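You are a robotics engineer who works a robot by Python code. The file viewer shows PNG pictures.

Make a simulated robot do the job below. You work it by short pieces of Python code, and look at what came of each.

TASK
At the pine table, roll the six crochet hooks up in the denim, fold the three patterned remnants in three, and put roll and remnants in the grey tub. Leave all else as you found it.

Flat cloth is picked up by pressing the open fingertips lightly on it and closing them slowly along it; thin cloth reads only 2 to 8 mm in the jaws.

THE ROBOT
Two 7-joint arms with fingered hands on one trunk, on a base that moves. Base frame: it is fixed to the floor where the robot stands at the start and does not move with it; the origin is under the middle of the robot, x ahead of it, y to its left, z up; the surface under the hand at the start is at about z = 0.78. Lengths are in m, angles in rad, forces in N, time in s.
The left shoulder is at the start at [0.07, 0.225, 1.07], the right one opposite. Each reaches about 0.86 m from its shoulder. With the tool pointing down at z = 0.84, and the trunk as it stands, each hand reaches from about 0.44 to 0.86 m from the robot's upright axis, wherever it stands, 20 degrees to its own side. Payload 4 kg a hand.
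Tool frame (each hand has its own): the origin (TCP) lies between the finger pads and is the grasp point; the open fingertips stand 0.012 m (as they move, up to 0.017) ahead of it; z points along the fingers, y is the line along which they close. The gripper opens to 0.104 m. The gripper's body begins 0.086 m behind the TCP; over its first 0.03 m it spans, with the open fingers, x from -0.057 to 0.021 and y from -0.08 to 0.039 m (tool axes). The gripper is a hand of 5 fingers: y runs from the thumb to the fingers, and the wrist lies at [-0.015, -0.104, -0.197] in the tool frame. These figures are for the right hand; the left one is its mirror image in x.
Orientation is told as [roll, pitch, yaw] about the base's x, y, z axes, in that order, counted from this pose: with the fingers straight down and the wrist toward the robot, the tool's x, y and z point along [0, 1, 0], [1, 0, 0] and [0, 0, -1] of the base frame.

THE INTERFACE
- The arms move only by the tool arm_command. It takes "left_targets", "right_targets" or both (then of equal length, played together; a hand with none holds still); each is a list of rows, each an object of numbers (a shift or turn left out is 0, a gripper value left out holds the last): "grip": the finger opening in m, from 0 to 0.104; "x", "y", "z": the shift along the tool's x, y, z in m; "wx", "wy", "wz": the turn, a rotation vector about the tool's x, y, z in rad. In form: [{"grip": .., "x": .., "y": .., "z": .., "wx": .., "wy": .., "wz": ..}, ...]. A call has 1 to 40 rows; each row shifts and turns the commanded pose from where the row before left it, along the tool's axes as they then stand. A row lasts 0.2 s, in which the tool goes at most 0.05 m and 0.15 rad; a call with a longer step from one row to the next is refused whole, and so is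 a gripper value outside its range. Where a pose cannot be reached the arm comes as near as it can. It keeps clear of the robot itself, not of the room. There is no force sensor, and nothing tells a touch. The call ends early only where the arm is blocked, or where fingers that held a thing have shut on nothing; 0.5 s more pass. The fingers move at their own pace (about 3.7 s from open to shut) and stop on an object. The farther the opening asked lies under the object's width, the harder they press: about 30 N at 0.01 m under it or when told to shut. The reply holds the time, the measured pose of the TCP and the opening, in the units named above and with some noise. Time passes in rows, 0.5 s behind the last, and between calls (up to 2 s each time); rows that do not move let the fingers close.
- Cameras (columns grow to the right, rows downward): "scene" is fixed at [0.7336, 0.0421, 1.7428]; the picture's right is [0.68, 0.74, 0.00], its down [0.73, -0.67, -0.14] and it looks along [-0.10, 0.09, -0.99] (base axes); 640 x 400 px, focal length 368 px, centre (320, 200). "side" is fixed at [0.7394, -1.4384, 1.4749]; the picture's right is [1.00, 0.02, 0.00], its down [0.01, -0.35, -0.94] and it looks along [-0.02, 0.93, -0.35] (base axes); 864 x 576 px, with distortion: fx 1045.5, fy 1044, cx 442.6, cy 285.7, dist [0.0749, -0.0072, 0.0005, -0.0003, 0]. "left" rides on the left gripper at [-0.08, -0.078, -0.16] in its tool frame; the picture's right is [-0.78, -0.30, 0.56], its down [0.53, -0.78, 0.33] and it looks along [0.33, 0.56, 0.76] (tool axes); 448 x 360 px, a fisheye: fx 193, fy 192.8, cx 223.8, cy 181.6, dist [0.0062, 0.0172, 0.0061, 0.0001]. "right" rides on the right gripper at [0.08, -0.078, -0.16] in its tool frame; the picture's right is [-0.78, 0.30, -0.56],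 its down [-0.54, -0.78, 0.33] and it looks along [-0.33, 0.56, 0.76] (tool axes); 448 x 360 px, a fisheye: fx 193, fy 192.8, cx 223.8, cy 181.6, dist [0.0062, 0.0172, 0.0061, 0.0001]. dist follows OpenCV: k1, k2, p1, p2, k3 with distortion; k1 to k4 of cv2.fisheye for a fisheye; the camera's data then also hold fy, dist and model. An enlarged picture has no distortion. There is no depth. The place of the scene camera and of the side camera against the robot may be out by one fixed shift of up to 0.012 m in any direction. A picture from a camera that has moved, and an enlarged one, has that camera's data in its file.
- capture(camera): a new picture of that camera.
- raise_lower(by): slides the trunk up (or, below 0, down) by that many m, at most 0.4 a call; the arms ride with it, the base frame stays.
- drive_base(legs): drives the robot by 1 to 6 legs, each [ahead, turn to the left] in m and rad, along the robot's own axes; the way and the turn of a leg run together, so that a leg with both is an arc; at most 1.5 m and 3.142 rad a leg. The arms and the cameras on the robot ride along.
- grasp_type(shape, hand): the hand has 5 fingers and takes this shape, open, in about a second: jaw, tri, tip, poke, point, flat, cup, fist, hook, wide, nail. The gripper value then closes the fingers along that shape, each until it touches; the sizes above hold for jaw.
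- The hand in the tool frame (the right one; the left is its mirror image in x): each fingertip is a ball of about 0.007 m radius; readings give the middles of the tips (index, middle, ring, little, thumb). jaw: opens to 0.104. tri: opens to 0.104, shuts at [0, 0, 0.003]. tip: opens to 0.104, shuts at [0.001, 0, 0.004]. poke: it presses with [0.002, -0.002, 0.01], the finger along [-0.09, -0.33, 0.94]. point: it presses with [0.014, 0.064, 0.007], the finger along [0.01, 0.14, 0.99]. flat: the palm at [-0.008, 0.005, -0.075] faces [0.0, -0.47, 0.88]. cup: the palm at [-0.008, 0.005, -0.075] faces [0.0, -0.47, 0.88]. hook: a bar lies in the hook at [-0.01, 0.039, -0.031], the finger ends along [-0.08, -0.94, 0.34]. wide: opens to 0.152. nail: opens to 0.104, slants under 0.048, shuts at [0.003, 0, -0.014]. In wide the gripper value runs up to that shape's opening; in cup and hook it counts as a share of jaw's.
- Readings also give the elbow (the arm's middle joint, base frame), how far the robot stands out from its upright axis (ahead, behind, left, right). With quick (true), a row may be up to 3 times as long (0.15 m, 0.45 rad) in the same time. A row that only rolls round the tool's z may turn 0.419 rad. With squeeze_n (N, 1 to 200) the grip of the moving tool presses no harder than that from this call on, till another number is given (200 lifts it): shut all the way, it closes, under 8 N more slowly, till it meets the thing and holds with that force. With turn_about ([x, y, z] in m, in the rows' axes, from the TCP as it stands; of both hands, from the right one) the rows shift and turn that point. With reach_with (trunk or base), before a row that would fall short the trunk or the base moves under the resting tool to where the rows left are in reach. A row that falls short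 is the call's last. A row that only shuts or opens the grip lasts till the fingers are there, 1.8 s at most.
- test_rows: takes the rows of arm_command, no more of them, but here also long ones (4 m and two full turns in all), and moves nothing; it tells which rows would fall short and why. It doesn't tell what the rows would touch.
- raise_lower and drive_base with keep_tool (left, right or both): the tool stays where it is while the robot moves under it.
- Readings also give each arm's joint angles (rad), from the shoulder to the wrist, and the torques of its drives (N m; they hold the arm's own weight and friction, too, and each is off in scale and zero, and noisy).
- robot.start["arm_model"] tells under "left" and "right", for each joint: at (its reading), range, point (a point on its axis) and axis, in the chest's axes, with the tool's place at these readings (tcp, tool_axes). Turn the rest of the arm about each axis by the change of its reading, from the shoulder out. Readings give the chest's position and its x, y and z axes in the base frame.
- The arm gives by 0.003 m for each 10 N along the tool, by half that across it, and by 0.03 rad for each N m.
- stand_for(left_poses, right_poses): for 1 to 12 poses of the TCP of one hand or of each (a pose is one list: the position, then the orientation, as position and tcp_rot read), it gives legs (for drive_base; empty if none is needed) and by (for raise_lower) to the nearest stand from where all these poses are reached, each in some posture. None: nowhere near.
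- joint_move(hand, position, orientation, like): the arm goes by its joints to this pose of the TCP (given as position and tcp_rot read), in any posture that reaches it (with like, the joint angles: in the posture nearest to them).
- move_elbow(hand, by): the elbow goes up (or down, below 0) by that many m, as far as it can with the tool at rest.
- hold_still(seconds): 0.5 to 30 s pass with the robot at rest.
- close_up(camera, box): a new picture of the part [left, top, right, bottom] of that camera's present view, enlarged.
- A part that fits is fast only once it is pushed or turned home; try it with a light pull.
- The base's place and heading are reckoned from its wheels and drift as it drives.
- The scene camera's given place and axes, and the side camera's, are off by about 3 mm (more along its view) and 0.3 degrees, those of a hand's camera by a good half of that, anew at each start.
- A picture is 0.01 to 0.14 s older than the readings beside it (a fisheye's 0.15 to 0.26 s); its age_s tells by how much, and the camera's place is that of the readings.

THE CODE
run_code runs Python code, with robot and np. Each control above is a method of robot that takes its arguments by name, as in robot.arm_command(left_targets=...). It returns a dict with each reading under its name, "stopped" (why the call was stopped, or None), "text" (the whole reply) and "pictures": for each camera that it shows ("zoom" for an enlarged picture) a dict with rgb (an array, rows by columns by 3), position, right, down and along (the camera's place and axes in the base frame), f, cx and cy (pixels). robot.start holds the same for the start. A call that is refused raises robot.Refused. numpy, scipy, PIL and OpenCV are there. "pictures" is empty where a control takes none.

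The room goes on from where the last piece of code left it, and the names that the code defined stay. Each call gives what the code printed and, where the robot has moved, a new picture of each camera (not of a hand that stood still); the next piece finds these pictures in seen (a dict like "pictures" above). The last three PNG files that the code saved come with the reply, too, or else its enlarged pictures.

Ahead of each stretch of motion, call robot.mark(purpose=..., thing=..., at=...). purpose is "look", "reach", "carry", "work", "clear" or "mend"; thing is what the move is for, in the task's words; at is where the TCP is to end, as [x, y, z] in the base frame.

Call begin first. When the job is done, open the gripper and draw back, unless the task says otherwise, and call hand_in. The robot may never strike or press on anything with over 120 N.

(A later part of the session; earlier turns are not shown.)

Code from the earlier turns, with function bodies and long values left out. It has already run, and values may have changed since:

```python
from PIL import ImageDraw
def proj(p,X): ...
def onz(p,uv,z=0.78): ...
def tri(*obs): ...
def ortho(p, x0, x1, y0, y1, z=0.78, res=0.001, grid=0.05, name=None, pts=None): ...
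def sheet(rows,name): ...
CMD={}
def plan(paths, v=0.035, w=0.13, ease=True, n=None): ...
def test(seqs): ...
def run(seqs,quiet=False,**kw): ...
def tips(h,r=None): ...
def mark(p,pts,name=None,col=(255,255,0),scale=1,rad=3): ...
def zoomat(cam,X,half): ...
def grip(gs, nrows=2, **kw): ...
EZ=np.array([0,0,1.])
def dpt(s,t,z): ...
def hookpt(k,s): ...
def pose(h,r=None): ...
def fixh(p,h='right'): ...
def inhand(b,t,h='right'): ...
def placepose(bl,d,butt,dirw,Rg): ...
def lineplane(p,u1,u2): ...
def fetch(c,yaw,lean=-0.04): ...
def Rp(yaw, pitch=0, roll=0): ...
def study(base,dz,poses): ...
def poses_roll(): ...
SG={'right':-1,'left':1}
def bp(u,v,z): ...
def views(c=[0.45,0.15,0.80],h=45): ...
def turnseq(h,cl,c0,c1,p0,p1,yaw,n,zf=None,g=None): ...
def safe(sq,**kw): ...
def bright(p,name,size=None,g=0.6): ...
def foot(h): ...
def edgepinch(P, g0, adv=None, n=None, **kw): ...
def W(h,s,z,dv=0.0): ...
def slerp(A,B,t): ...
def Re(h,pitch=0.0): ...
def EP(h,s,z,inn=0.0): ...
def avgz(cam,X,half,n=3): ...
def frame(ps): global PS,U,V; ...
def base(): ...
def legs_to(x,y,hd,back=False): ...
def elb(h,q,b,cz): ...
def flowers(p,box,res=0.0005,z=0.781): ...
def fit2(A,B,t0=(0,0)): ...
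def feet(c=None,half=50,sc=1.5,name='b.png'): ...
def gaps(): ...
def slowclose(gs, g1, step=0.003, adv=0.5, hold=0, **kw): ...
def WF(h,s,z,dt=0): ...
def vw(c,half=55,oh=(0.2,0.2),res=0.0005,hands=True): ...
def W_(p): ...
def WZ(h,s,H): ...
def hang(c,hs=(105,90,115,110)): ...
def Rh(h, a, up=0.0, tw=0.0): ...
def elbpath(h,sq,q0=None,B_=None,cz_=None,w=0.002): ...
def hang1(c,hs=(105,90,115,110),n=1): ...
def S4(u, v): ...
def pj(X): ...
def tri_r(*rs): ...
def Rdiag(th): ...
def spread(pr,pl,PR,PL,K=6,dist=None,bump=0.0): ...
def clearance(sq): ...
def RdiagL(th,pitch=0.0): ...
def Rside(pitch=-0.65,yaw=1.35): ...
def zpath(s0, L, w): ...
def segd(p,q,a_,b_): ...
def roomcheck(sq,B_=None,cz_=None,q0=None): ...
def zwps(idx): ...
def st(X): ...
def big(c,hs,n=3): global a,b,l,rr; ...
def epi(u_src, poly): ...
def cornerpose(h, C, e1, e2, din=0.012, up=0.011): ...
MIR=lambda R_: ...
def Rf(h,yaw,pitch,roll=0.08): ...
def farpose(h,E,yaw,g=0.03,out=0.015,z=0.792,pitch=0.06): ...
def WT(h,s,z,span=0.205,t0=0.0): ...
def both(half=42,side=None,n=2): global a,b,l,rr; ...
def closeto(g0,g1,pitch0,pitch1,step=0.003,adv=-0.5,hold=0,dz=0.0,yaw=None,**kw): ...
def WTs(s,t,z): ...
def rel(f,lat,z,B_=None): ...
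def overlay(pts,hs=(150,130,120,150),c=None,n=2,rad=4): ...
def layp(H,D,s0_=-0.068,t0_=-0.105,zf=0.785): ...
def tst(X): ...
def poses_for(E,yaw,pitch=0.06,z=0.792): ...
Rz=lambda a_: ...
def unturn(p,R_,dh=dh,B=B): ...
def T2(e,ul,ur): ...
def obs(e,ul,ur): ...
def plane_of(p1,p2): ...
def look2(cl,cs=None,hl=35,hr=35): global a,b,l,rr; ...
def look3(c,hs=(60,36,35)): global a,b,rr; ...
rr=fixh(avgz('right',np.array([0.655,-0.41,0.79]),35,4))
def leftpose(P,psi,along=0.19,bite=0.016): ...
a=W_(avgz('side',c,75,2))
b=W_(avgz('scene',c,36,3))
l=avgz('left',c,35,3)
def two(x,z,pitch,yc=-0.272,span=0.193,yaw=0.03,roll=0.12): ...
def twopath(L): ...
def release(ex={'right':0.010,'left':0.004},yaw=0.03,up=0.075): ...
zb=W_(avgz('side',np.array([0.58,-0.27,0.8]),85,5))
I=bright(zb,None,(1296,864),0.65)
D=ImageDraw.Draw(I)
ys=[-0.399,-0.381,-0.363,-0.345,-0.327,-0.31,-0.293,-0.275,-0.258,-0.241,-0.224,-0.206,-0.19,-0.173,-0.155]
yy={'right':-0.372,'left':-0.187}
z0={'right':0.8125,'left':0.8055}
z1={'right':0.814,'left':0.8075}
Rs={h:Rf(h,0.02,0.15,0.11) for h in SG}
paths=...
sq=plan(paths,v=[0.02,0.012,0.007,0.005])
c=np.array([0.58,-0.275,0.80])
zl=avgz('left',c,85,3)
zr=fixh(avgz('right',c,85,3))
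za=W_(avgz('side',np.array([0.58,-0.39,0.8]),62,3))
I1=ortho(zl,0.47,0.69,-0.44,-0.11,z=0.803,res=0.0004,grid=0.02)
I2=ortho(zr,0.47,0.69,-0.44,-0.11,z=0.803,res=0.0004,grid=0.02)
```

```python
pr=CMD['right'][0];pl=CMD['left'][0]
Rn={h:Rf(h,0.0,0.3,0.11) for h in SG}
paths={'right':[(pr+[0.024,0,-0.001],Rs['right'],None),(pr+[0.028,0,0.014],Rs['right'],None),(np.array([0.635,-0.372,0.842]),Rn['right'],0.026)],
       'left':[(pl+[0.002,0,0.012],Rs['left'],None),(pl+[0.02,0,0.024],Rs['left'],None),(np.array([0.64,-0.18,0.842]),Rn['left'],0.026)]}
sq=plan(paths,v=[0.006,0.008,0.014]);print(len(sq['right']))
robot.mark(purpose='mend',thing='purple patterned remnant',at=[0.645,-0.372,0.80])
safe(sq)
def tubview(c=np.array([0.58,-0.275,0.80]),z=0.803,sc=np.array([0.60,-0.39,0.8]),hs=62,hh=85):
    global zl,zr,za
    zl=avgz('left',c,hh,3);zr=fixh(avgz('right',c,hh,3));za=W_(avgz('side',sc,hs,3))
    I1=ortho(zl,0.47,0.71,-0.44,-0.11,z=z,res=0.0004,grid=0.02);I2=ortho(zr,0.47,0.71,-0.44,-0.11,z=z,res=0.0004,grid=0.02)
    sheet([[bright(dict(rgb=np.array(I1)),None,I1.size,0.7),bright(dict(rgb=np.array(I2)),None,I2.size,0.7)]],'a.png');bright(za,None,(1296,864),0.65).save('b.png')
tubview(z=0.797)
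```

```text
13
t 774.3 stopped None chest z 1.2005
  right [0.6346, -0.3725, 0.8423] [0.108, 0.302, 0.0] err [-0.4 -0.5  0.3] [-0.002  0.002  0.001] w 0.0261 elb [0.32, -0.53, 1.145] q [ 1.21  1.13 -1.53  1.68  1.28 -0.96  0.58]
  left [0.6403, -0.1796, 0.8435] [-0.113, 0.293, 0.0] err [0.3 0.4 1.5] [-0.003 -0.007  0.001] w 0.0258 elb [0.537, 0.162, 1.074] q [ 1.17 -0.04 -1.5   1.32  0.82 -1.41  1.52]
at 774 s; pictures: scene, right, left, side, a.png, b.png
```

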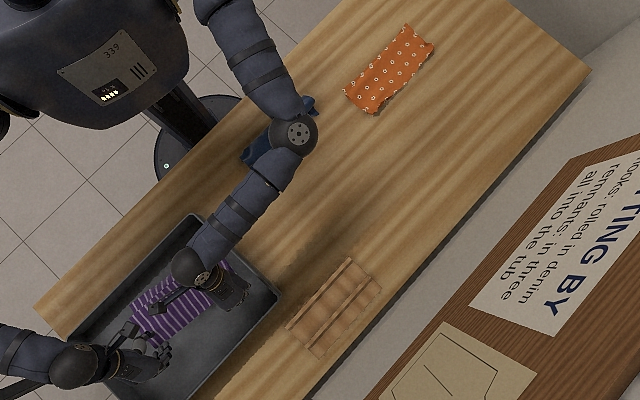

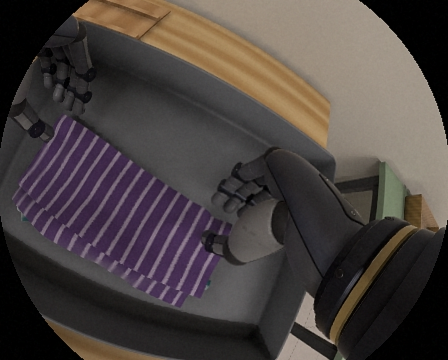

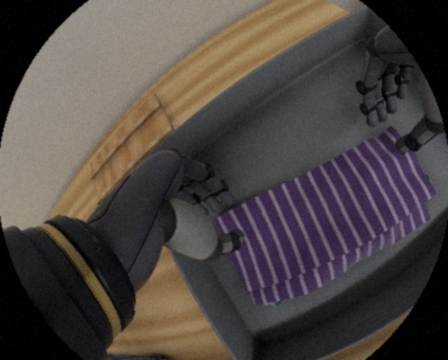

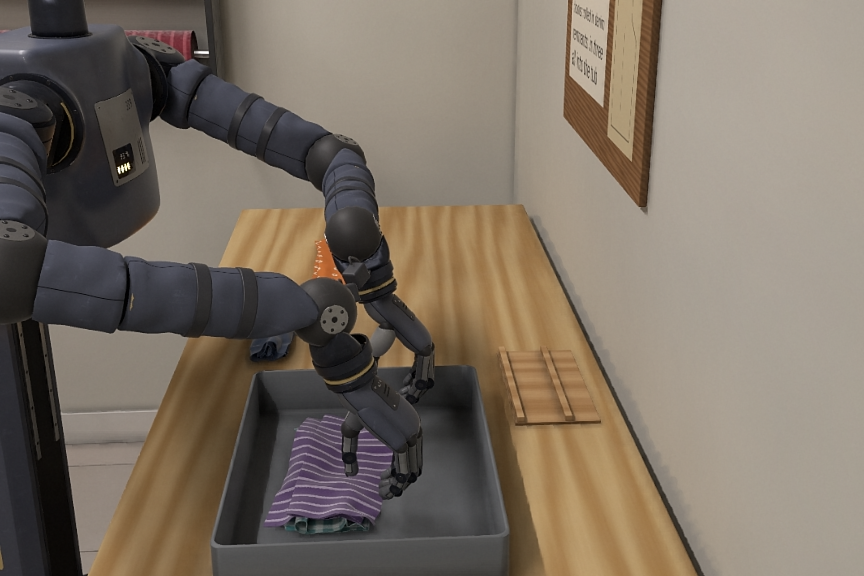

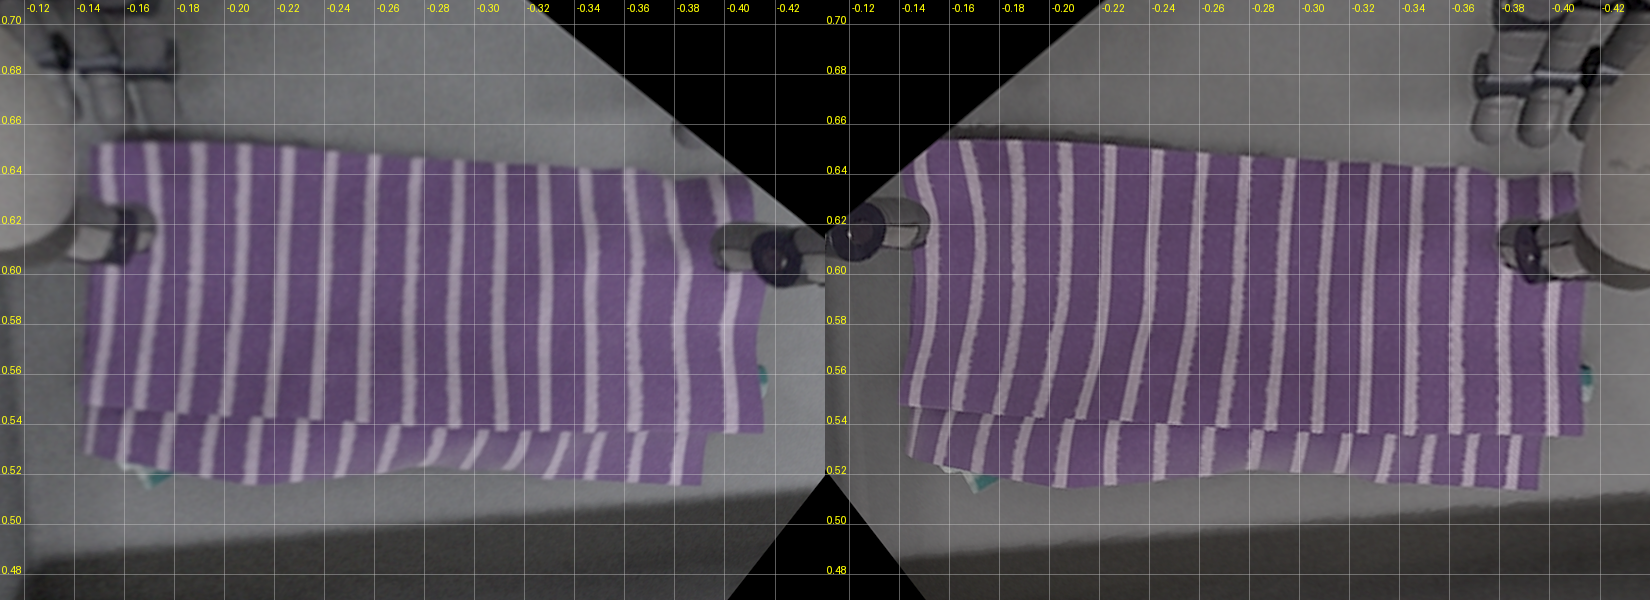

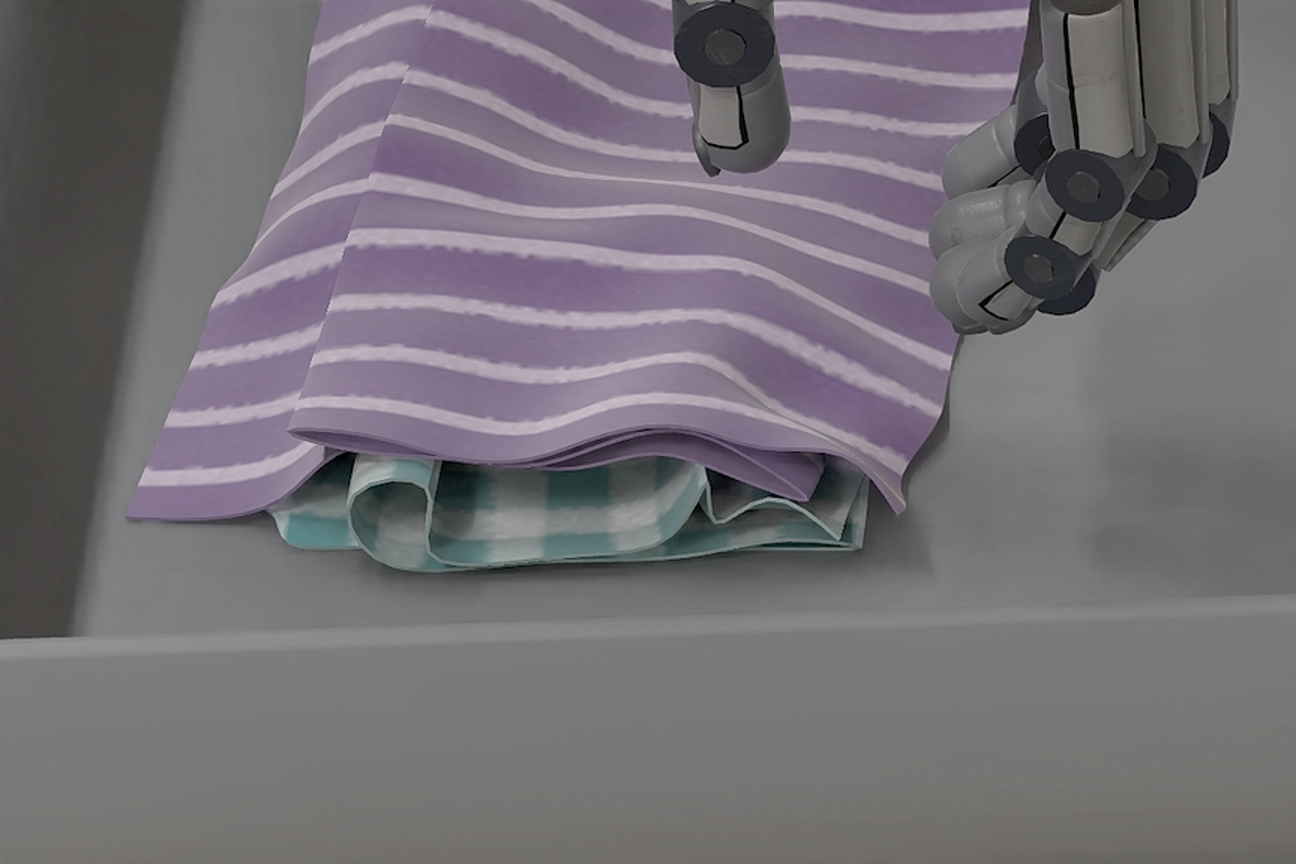

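```python
Rl=Rf('left',-0.02,0.35,0.1)
sq=plan({'left':[(np.array([0.648,-0.178,0.82]),Rl,0.026),(np.array([0.648,-0.178,0.806]),Rl,0.026),(np.array([0.642,-0.178,0.8055]),Rl,0.026)]},v=[0.015,0.008,0.005])
safe(sq);print(tips('left').round(3))
p0=CMD['left'][0]
run({'left':[(p0+EZ*0.0006*(i+1),Rl,float(max(0,0.026-0.005*(i+1)))) for i in range(6)]});gaps()
def lv(c,hl=35,hr=35,cs=None,hs=62,cr=None):
    global a,b,l,rr
    a=W_(avgz('side',np.array([0.60,-0.33,0.81]) if cs is None else cs,hs,3));b=W_(avgz('scene',c,40,3));l=avgz('left',c,hl,3);rr=fixh(avgz('right',c if cr is None else cr,hr,3))
    sheet([[bright(a,None,(864,576),0.65),bright(b,None,(864,540),0.6)],[bright(l,None,(672,672),0.6),bright(rr,None,(672,672),0.6)]],'a.png')
lv(np.array([0.635,-0.19,0.805]))
```

```text
t 775.9 stopped None chest z 1.2005
  left [0.6428, -0.1774, 0.8064] [-0.098, 0.347, -0.018] err [0.8 0.6 0.9] [ 0.002 -0.003  0.001] w 0.0258 elb [0.528, 0.155, 1.059] q [ 1.12 -0.06 -1.51  1.21  0.84 -1.35  1.43]
[[ 0.661 -0.184  0.796]
 [ 0.66  -0.168  0.795]
 [ 0.662 -0.15   0.796]
 [ 0.667 -0.133  0.806]
 [ 0.622 -0.177  0.811]]
t 779.4 stopped None chest z 1.2005
  left [0.6423, -0.1782, 0.8103] [-0.099, 0.347, -0.019] err [ 0.3 -0.2  1.2] [ 0.001 -0.003  0.001] w 0.0 elb [0.529, 0.155, 1.06] q [ 1.12 -0.06 -1.51  1.21  0.84 -1.36  1.43]
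right i-t 0.0413 m-t 0.0427 w 0.0261
left i-t 0.0078 m-t 0.008 w 0.0
at 779 s; pictures: scene, left, side, a.png
```

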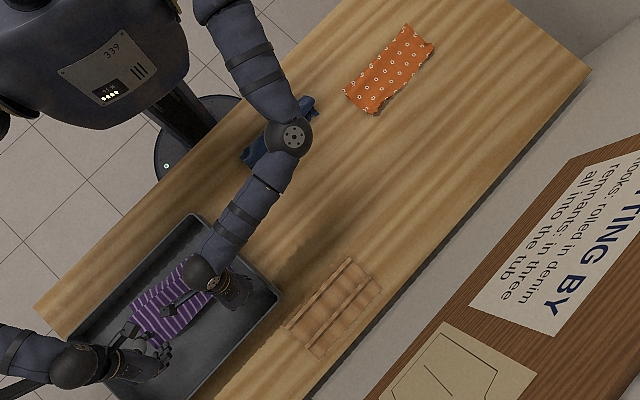

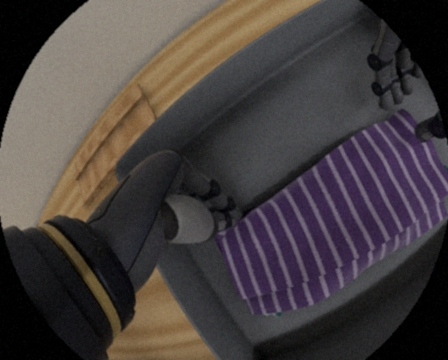

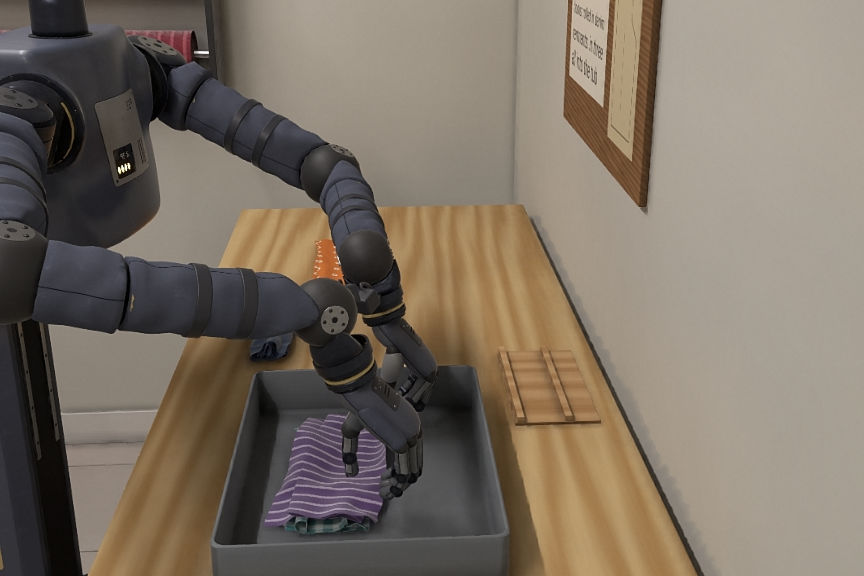

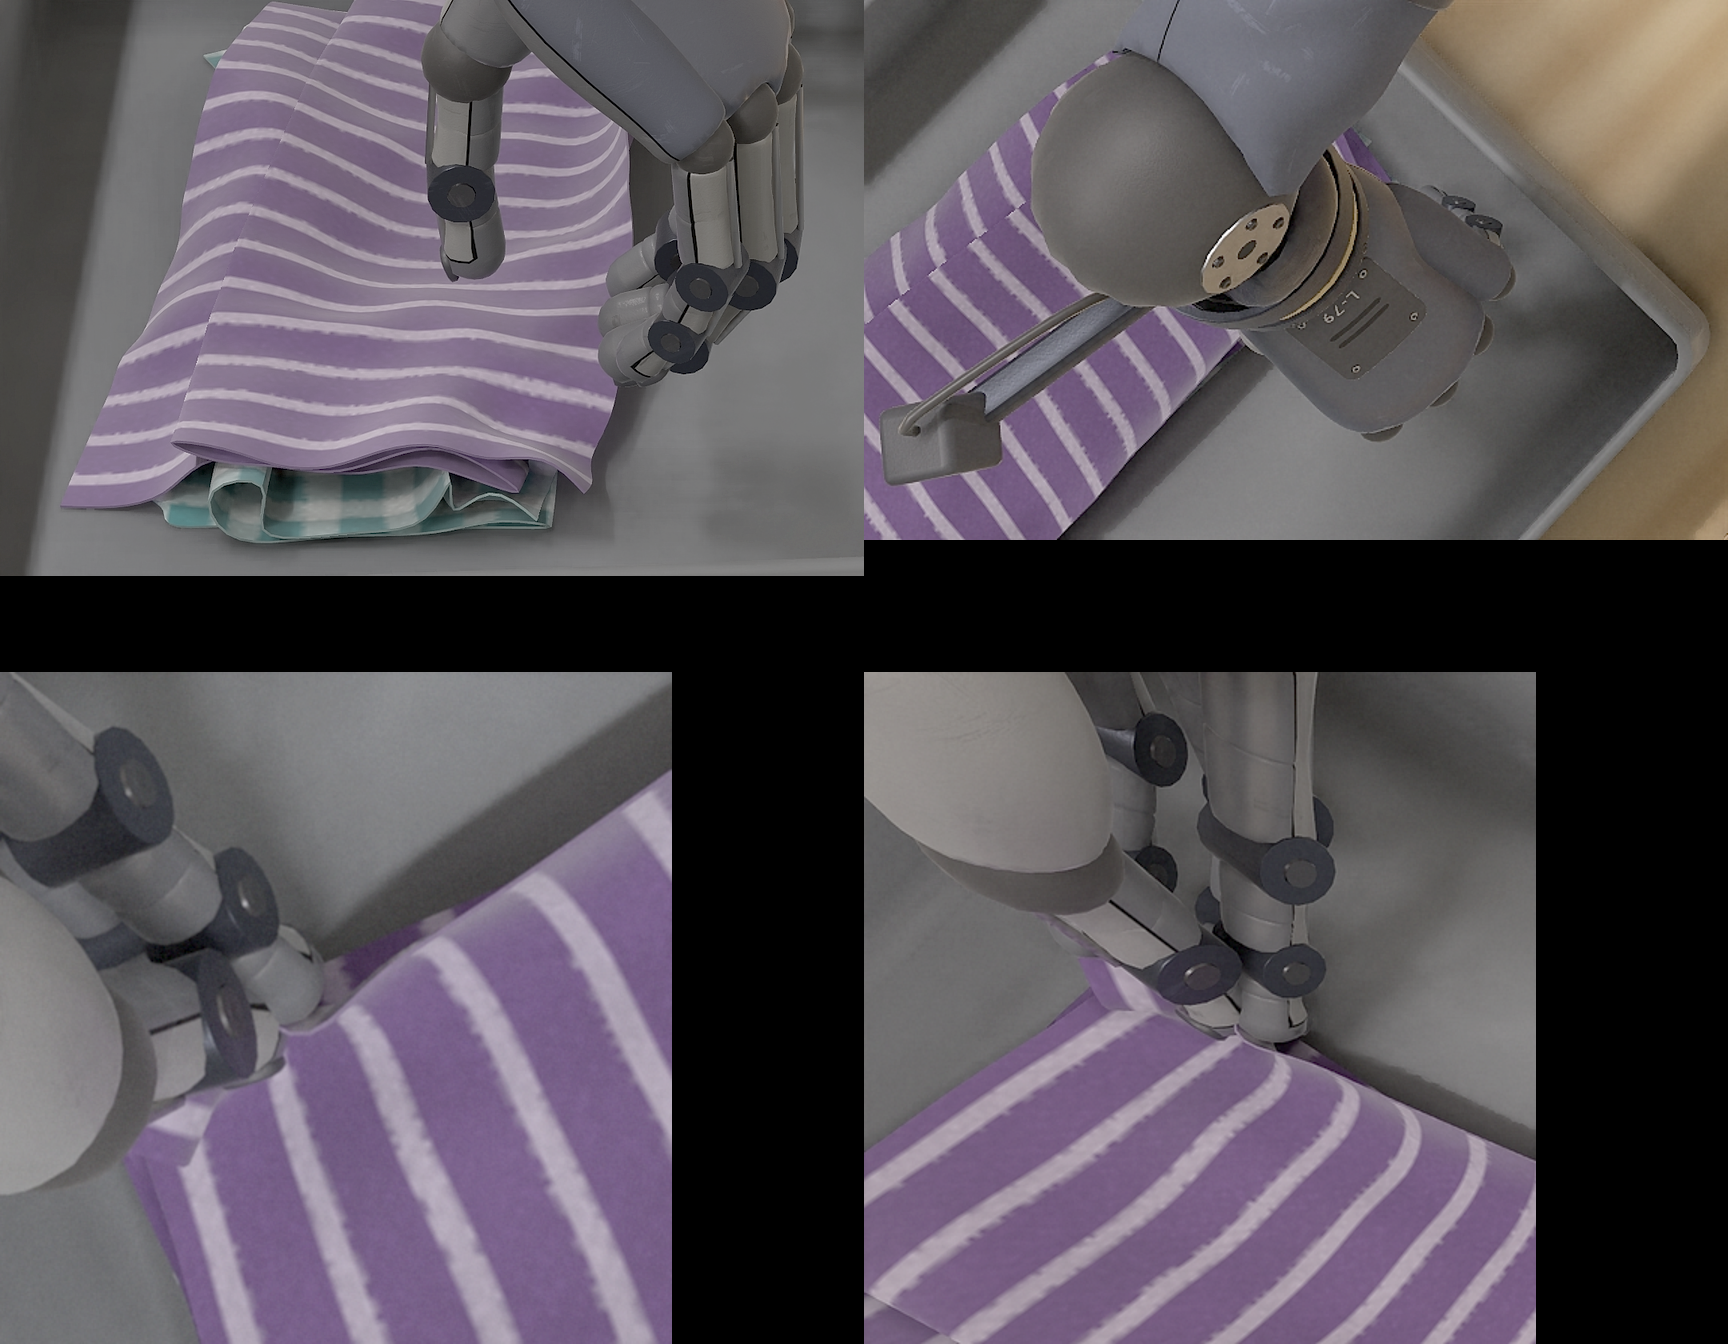

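```python
p0=CMD['left'][0]
sq=plan({'left':[(p0+[-0.003,0,0.015],Rl,None),(p0+[-0.014,0.0,0.045],Rf('left',-0.02,0.3,0.1),None)]},v=[0.008,0.012])
safe(sq);gaps()
lv(np.array([0.625,-0.24,0.82]),hl=60,hr=60)
```

```text
t 781.0 stopped None chest z 1.1989
  left [0.6282, -0.1781, 0.8557] [-0.101, 0.305, -0.019] err [ 0.2 -0.1  1.6] [-0.001  0.005  0.001] w 0.0 elb [0.539, 0.165, 1.078] q [ 1.19 -0.03 -1.5   1.38  0.85 -1.46  1.52]
right i-t 0.0413 m-t 0.0427 w 0.0261
left i-t 0.0098 m-t 0.009 w 0.0
at 781 s; pictures: scene, left, side, a.png
```

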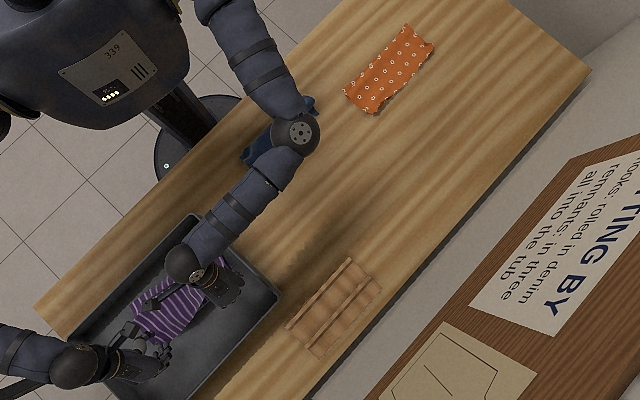

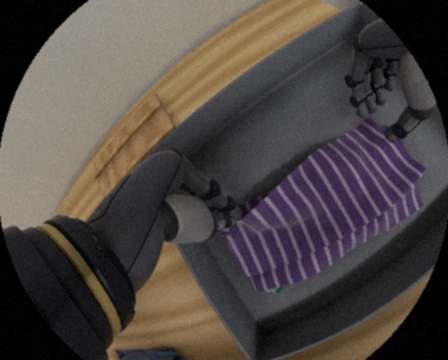

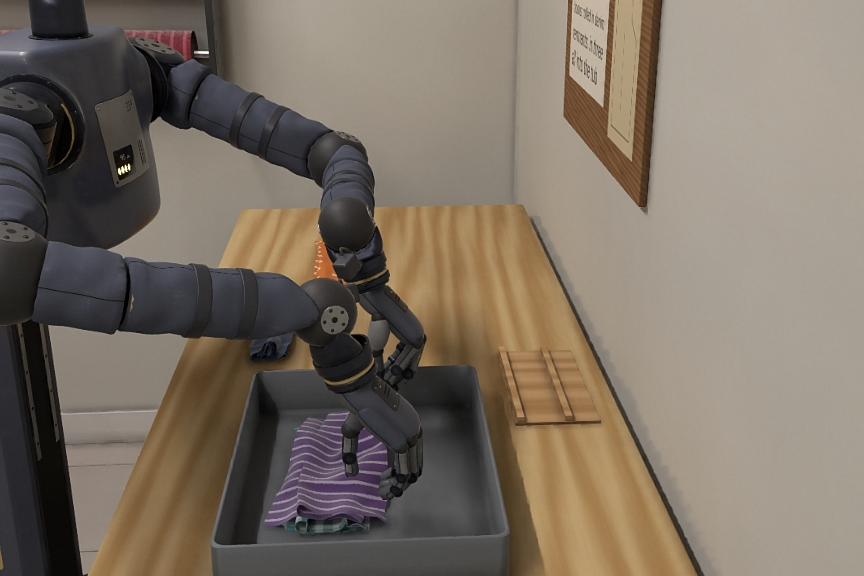

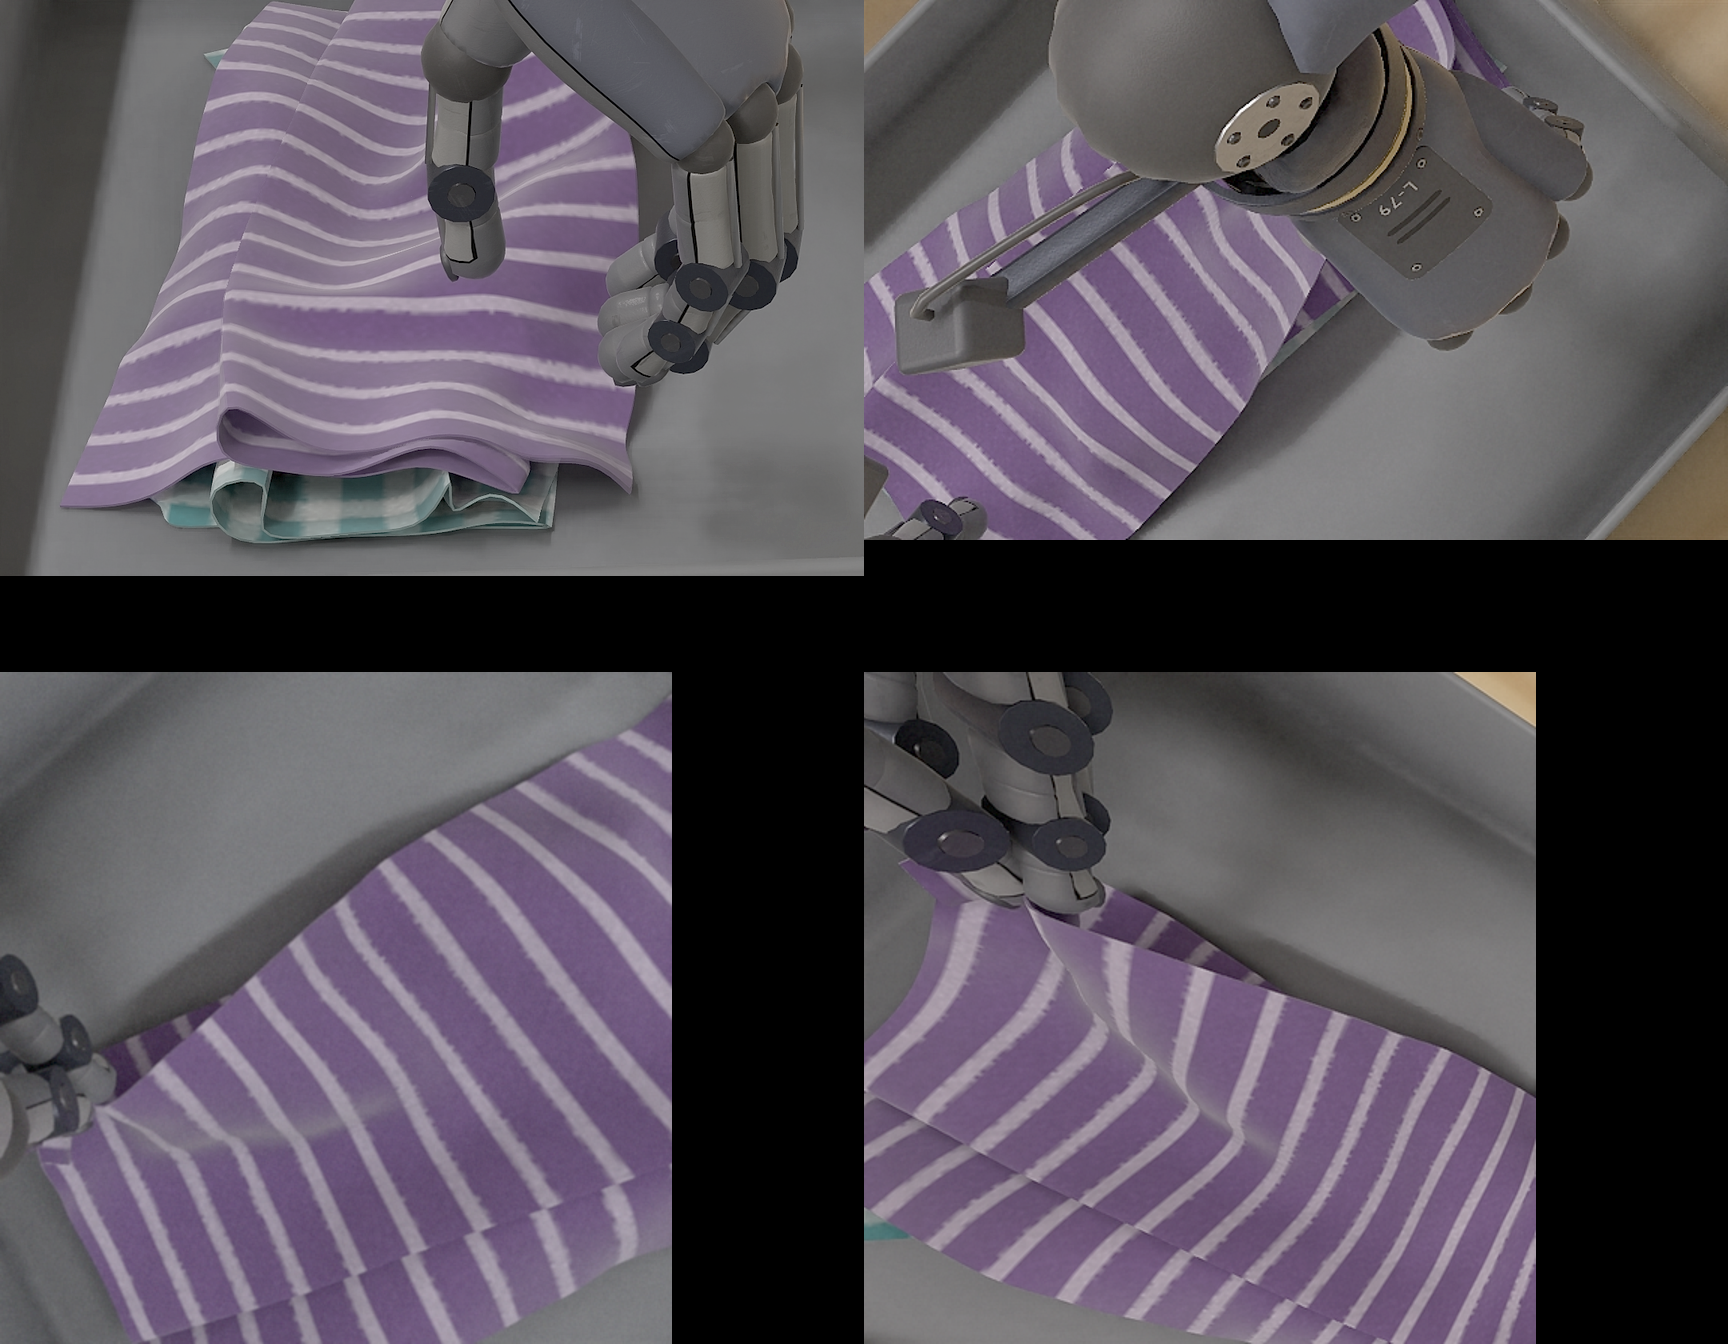

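```python
p0=CMD['left'][0];Rr=Rf('right',0.0,0.45,0.08)
paths={'left':[(p0+[-0.006,0.001,0.018],Rf('left',-0.02,0.28,0.13),None),(p0+[-0.014,0.002,0.036],Rf('left',-0.02,0.25,0.16),None)],
       'right':[(np.array([0.662,-0.366,0.832]),Rr,0.034),(np.array([0.668,-0.36,0.8085]),Rr,0.034)]}
sq=plan(paths,v=0.011);print(clearance(sq))
safe(sq);gaps();print(tips('right').round(3))
lv(np.array([0.64,-0.33,0.80]),hl=45,hr=40)
```

```text
[0.073 0.085 0.101 0.114 0.13  0.138]
t 783.0 stopped None chest z 1.1989
  left [0.6144, -0.1762, 0.8915] [-0.159, 0.25, -0.019] err [ 0.4 -0.2  1.4] [ 0.001 -0.     0.001] w 0.0 elb [0.544, 0.181, 1.085] q [ 1.21  0.02 -1.46  1.55  0.81 -1.52  1.62]
  right [0.6674, -0.3612, 0.8082] [0.079, 0.45, -0.005] err [-0.6 -1.2 -0.3] [-0.001  0.    -0.005] w 0.0331 elb [0.379, -0.493, 1.122] q [ 1.2   0.91 -1.54  1.39  1.36 -1.08  0.47]
right i-t 0.0487 m-t 0.0495 w 0.0331
left i-t 0.0098 m-t 0.009 w 0.0
[[ 0.687 -0.355  0.794]
 [ 0.686 -0.372  0.793]
 [ 0.688 -0.388  0.795]
 [ 0.696 -0.406  0.805]
 [ 0.644 -0.361  0.816]]
at 783 s; pictures: scene, right, left, side, a.png
```

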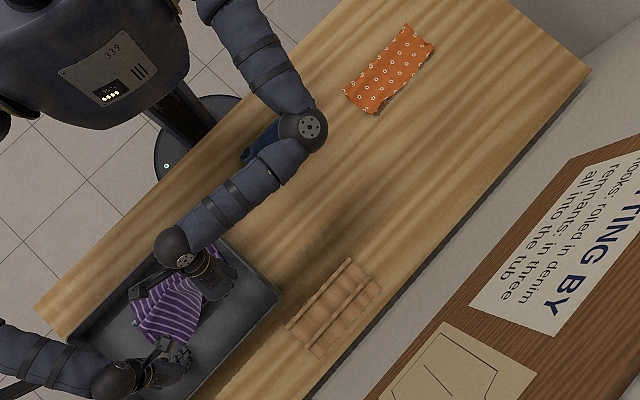

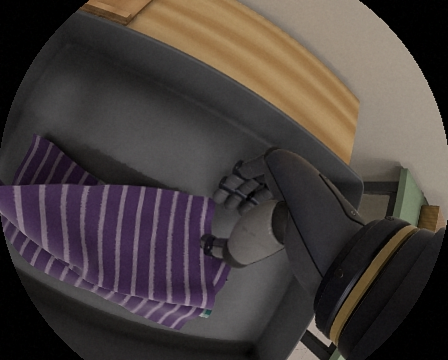

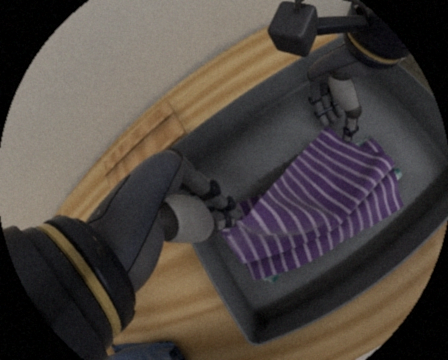

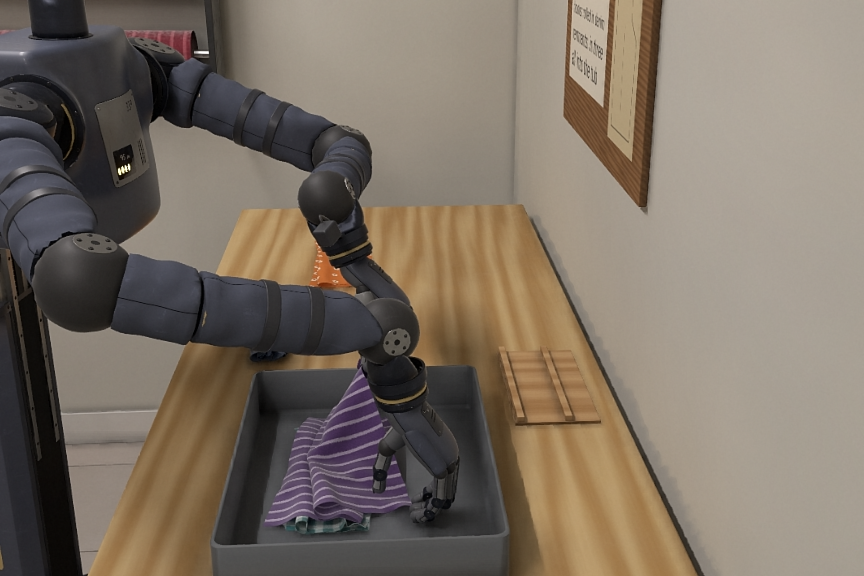

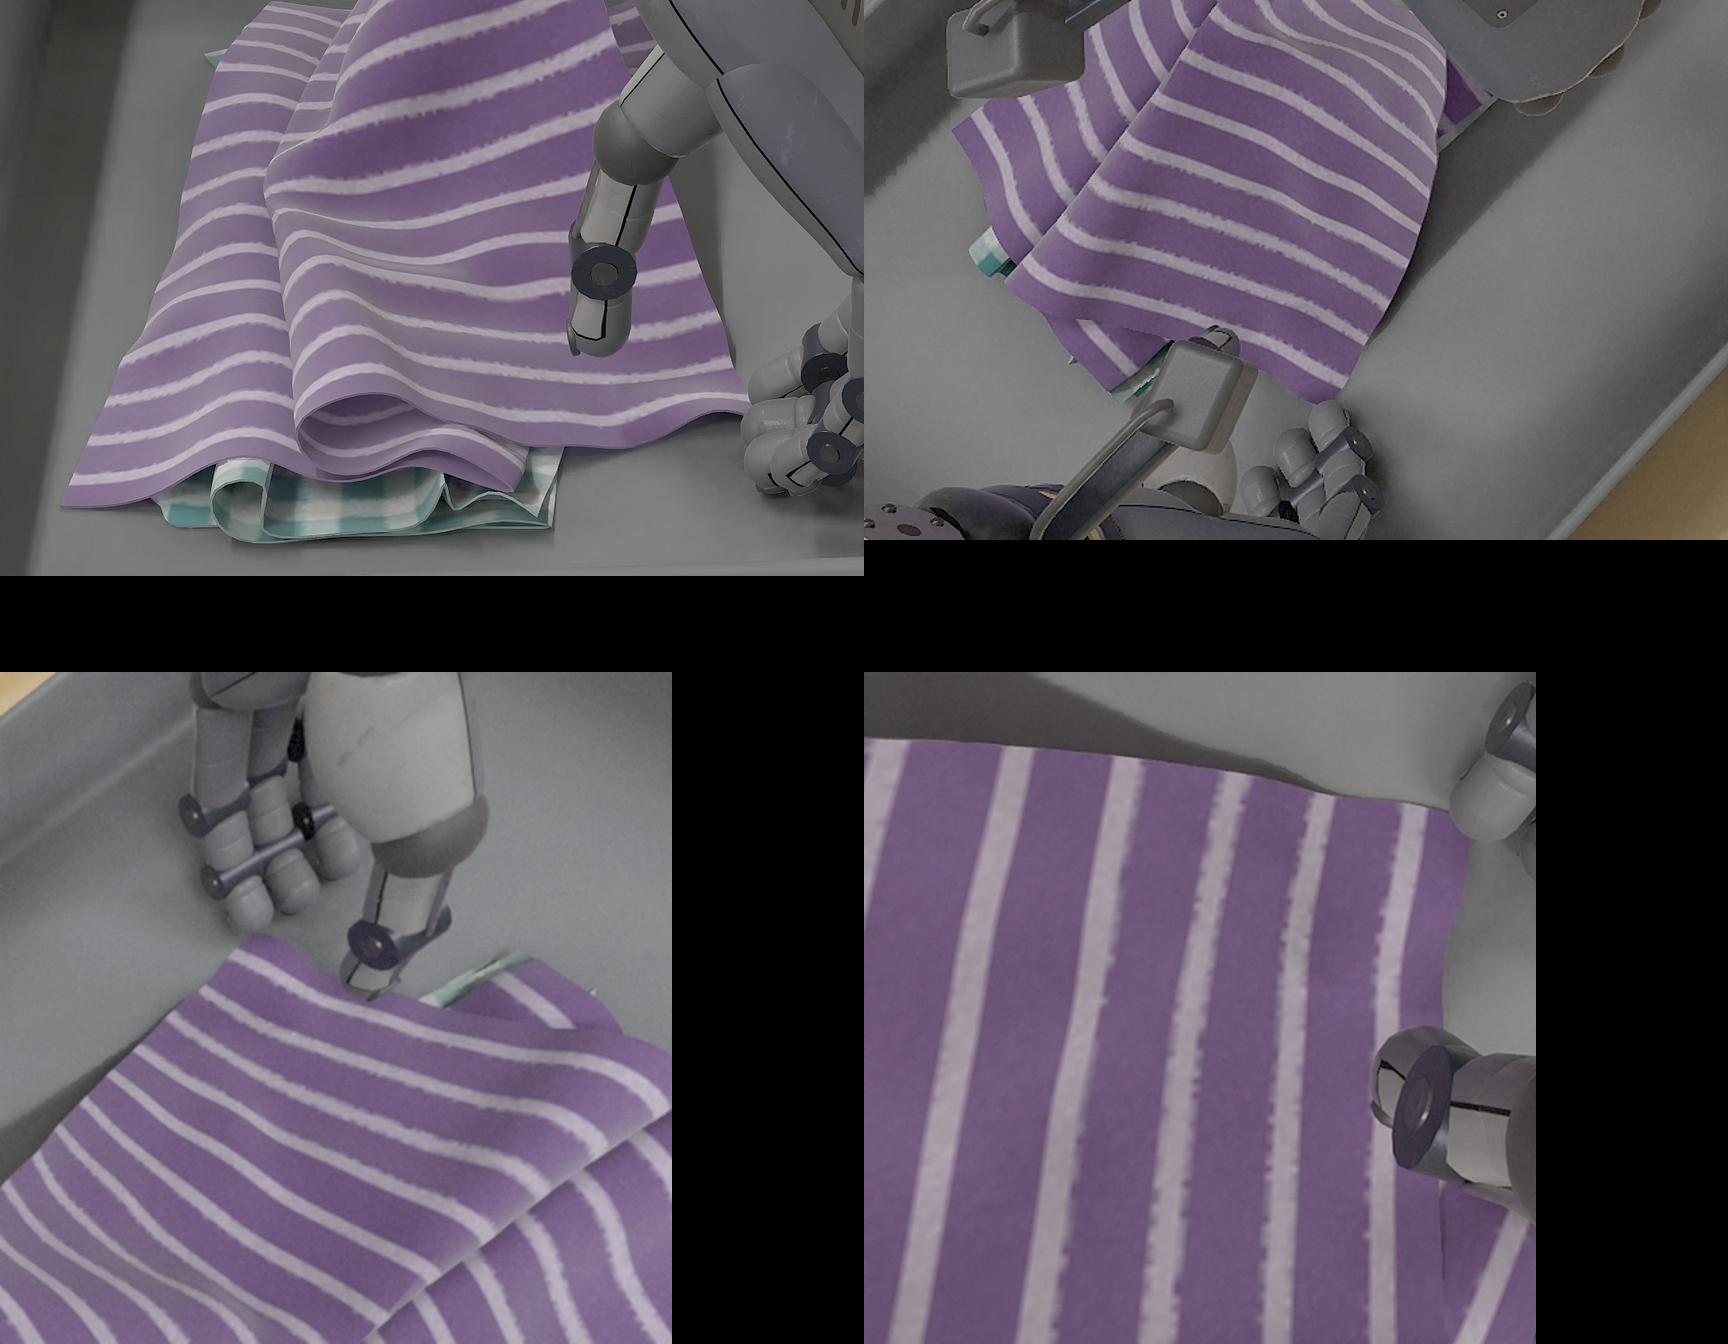

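```python
for nm,uv,z in(('corner',(1468,815),0.788),('s1',(1413,802),0.788),('s2',(1322,794),0.787),('s3',(1238,774),0.792),('s4',(1130,757),0.80),('end1',(1445,960),0.786),('end2',(1442,1180),0.797)):
    print(nm,onz(*S4(*uv),z).round(4))
for nm,o_ in(('s1',[(1413,802),(237,953),(1350,385)]),('s2',[(1322,794),(203,990),(1366,352)]),('s3',[(1238,774),(171,1014),(1390,310)]),('s4',[(1130,757),(139,1047),(1412,265)]),('s5',[(1018,746),(110,1072),(1424,225)])):
    print(nm,tri(*[S4(*u) for u in o_]))
```

```text
corner [ 0.6844 -0.3555  0.788 ]
s1 [ 0.6814 -0.3451  0.788 ]
s2 [ 0.6746 -0.3298  0.787 ]
s3 [ 0.6705 -0.3147  0.792 ]
s4 [ 0.6647 -0.2978  0.8   ]
end1 [ 0.6588 -0.3659  0.786 ]
end2 [ 0.6255 -0.3813  0.797 ]
s1 (array([ 0.68  , -0.3475,  0.7814]), [0.0019, 0.0019, 0.0013])
s2 (array([ 0.6739, -0.3319,  0.7835]), [0.0017, 0.0011, 0.0017])
s3 (array([ 0.6695, -0.3156,  0.7888]), [0.0012, 0.0009, 0.0005])
s4 (array([ 0.6633, -0.2985,  0.7925]), [0.0013, 0.0014, 0.0011])
s5 (array([ 0.6569, -0.2831,  0.8027]), [0.0014, 0.0017, 0.0021])
at 783 s; pictures: none, as the robot has not moved
```

```python
yw=0.33;n_=np.array([np.cos(yw),np.sin(yw),0]);Rr=Rf('right',yw,-0.01,0.05)
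pt=np.array([0.6745,-0.3305,0.7935])-n_*(0.005+0.019)
sq=plan({'right':[(np.array([0.662,-0.348,0.818]),slerp(CMD['right'][1],Rr,0.6),0.024),(pt+EZ*0.014,Rr,0.024),(pt,Rr,0.024)]},v=[0.012,0.01,0.006]);roomcheck(sq)
print(clearance({'right':sq['right'],'left':[(*CMD['left'],None)]*len(sq['right'])}))
safe(sq)
slowclose({'right':0.024},0.0,hold=2);gaps()
lv(np.array([0.65,-0.335,0.80]),hl=35,hr=35)
```

```text
right rim dist forearm/hand/cam [0.161 0.104 0.135] min z elbow/wrist/cam [1.117 0.988 0.957] ikerr 0.0 q end [ 1.03  1.12 -1.53  1.7   1.08 -0.52  0.36] elb [ 0.31 -0.53  1.12]
[0.128 0.112 0.105 0.108 0.125 0.131 0.136 0.139]
t 785.0 stopped None chest z 1.2
  right [0.6521, -0.3387, 0.7992] [0.049, -0.019, 0.326] err [ 0.3 -0.4  5.7] [ 0.002 -0.009 -0.004] w 0.0258 elb [0.309, -0.529, 1.121] q [ 1.04  1.13 -1.54  1.71  1.06 -0.52  0.39]
t 787.4 stopped None chest z 1.1998
  right [0.6638, -0.3345, 0.7977] [0.049, -0.023, 0.328] err [ 0.7 -0.1  4.2] [ 0.003 -0.013 -0.002] w 0.0 elb [0.317, -0.525, 1.1169] q [ 1.05  1.1  -1.54  1.68  1.07 -0.52  0.38]
right i-t 0.0124 m-t 0.0119 w 0.0
left i-t 0.0098 m-t 0.009 w 0.0
at 787 s; pictures: scene, right, side, a.png
```

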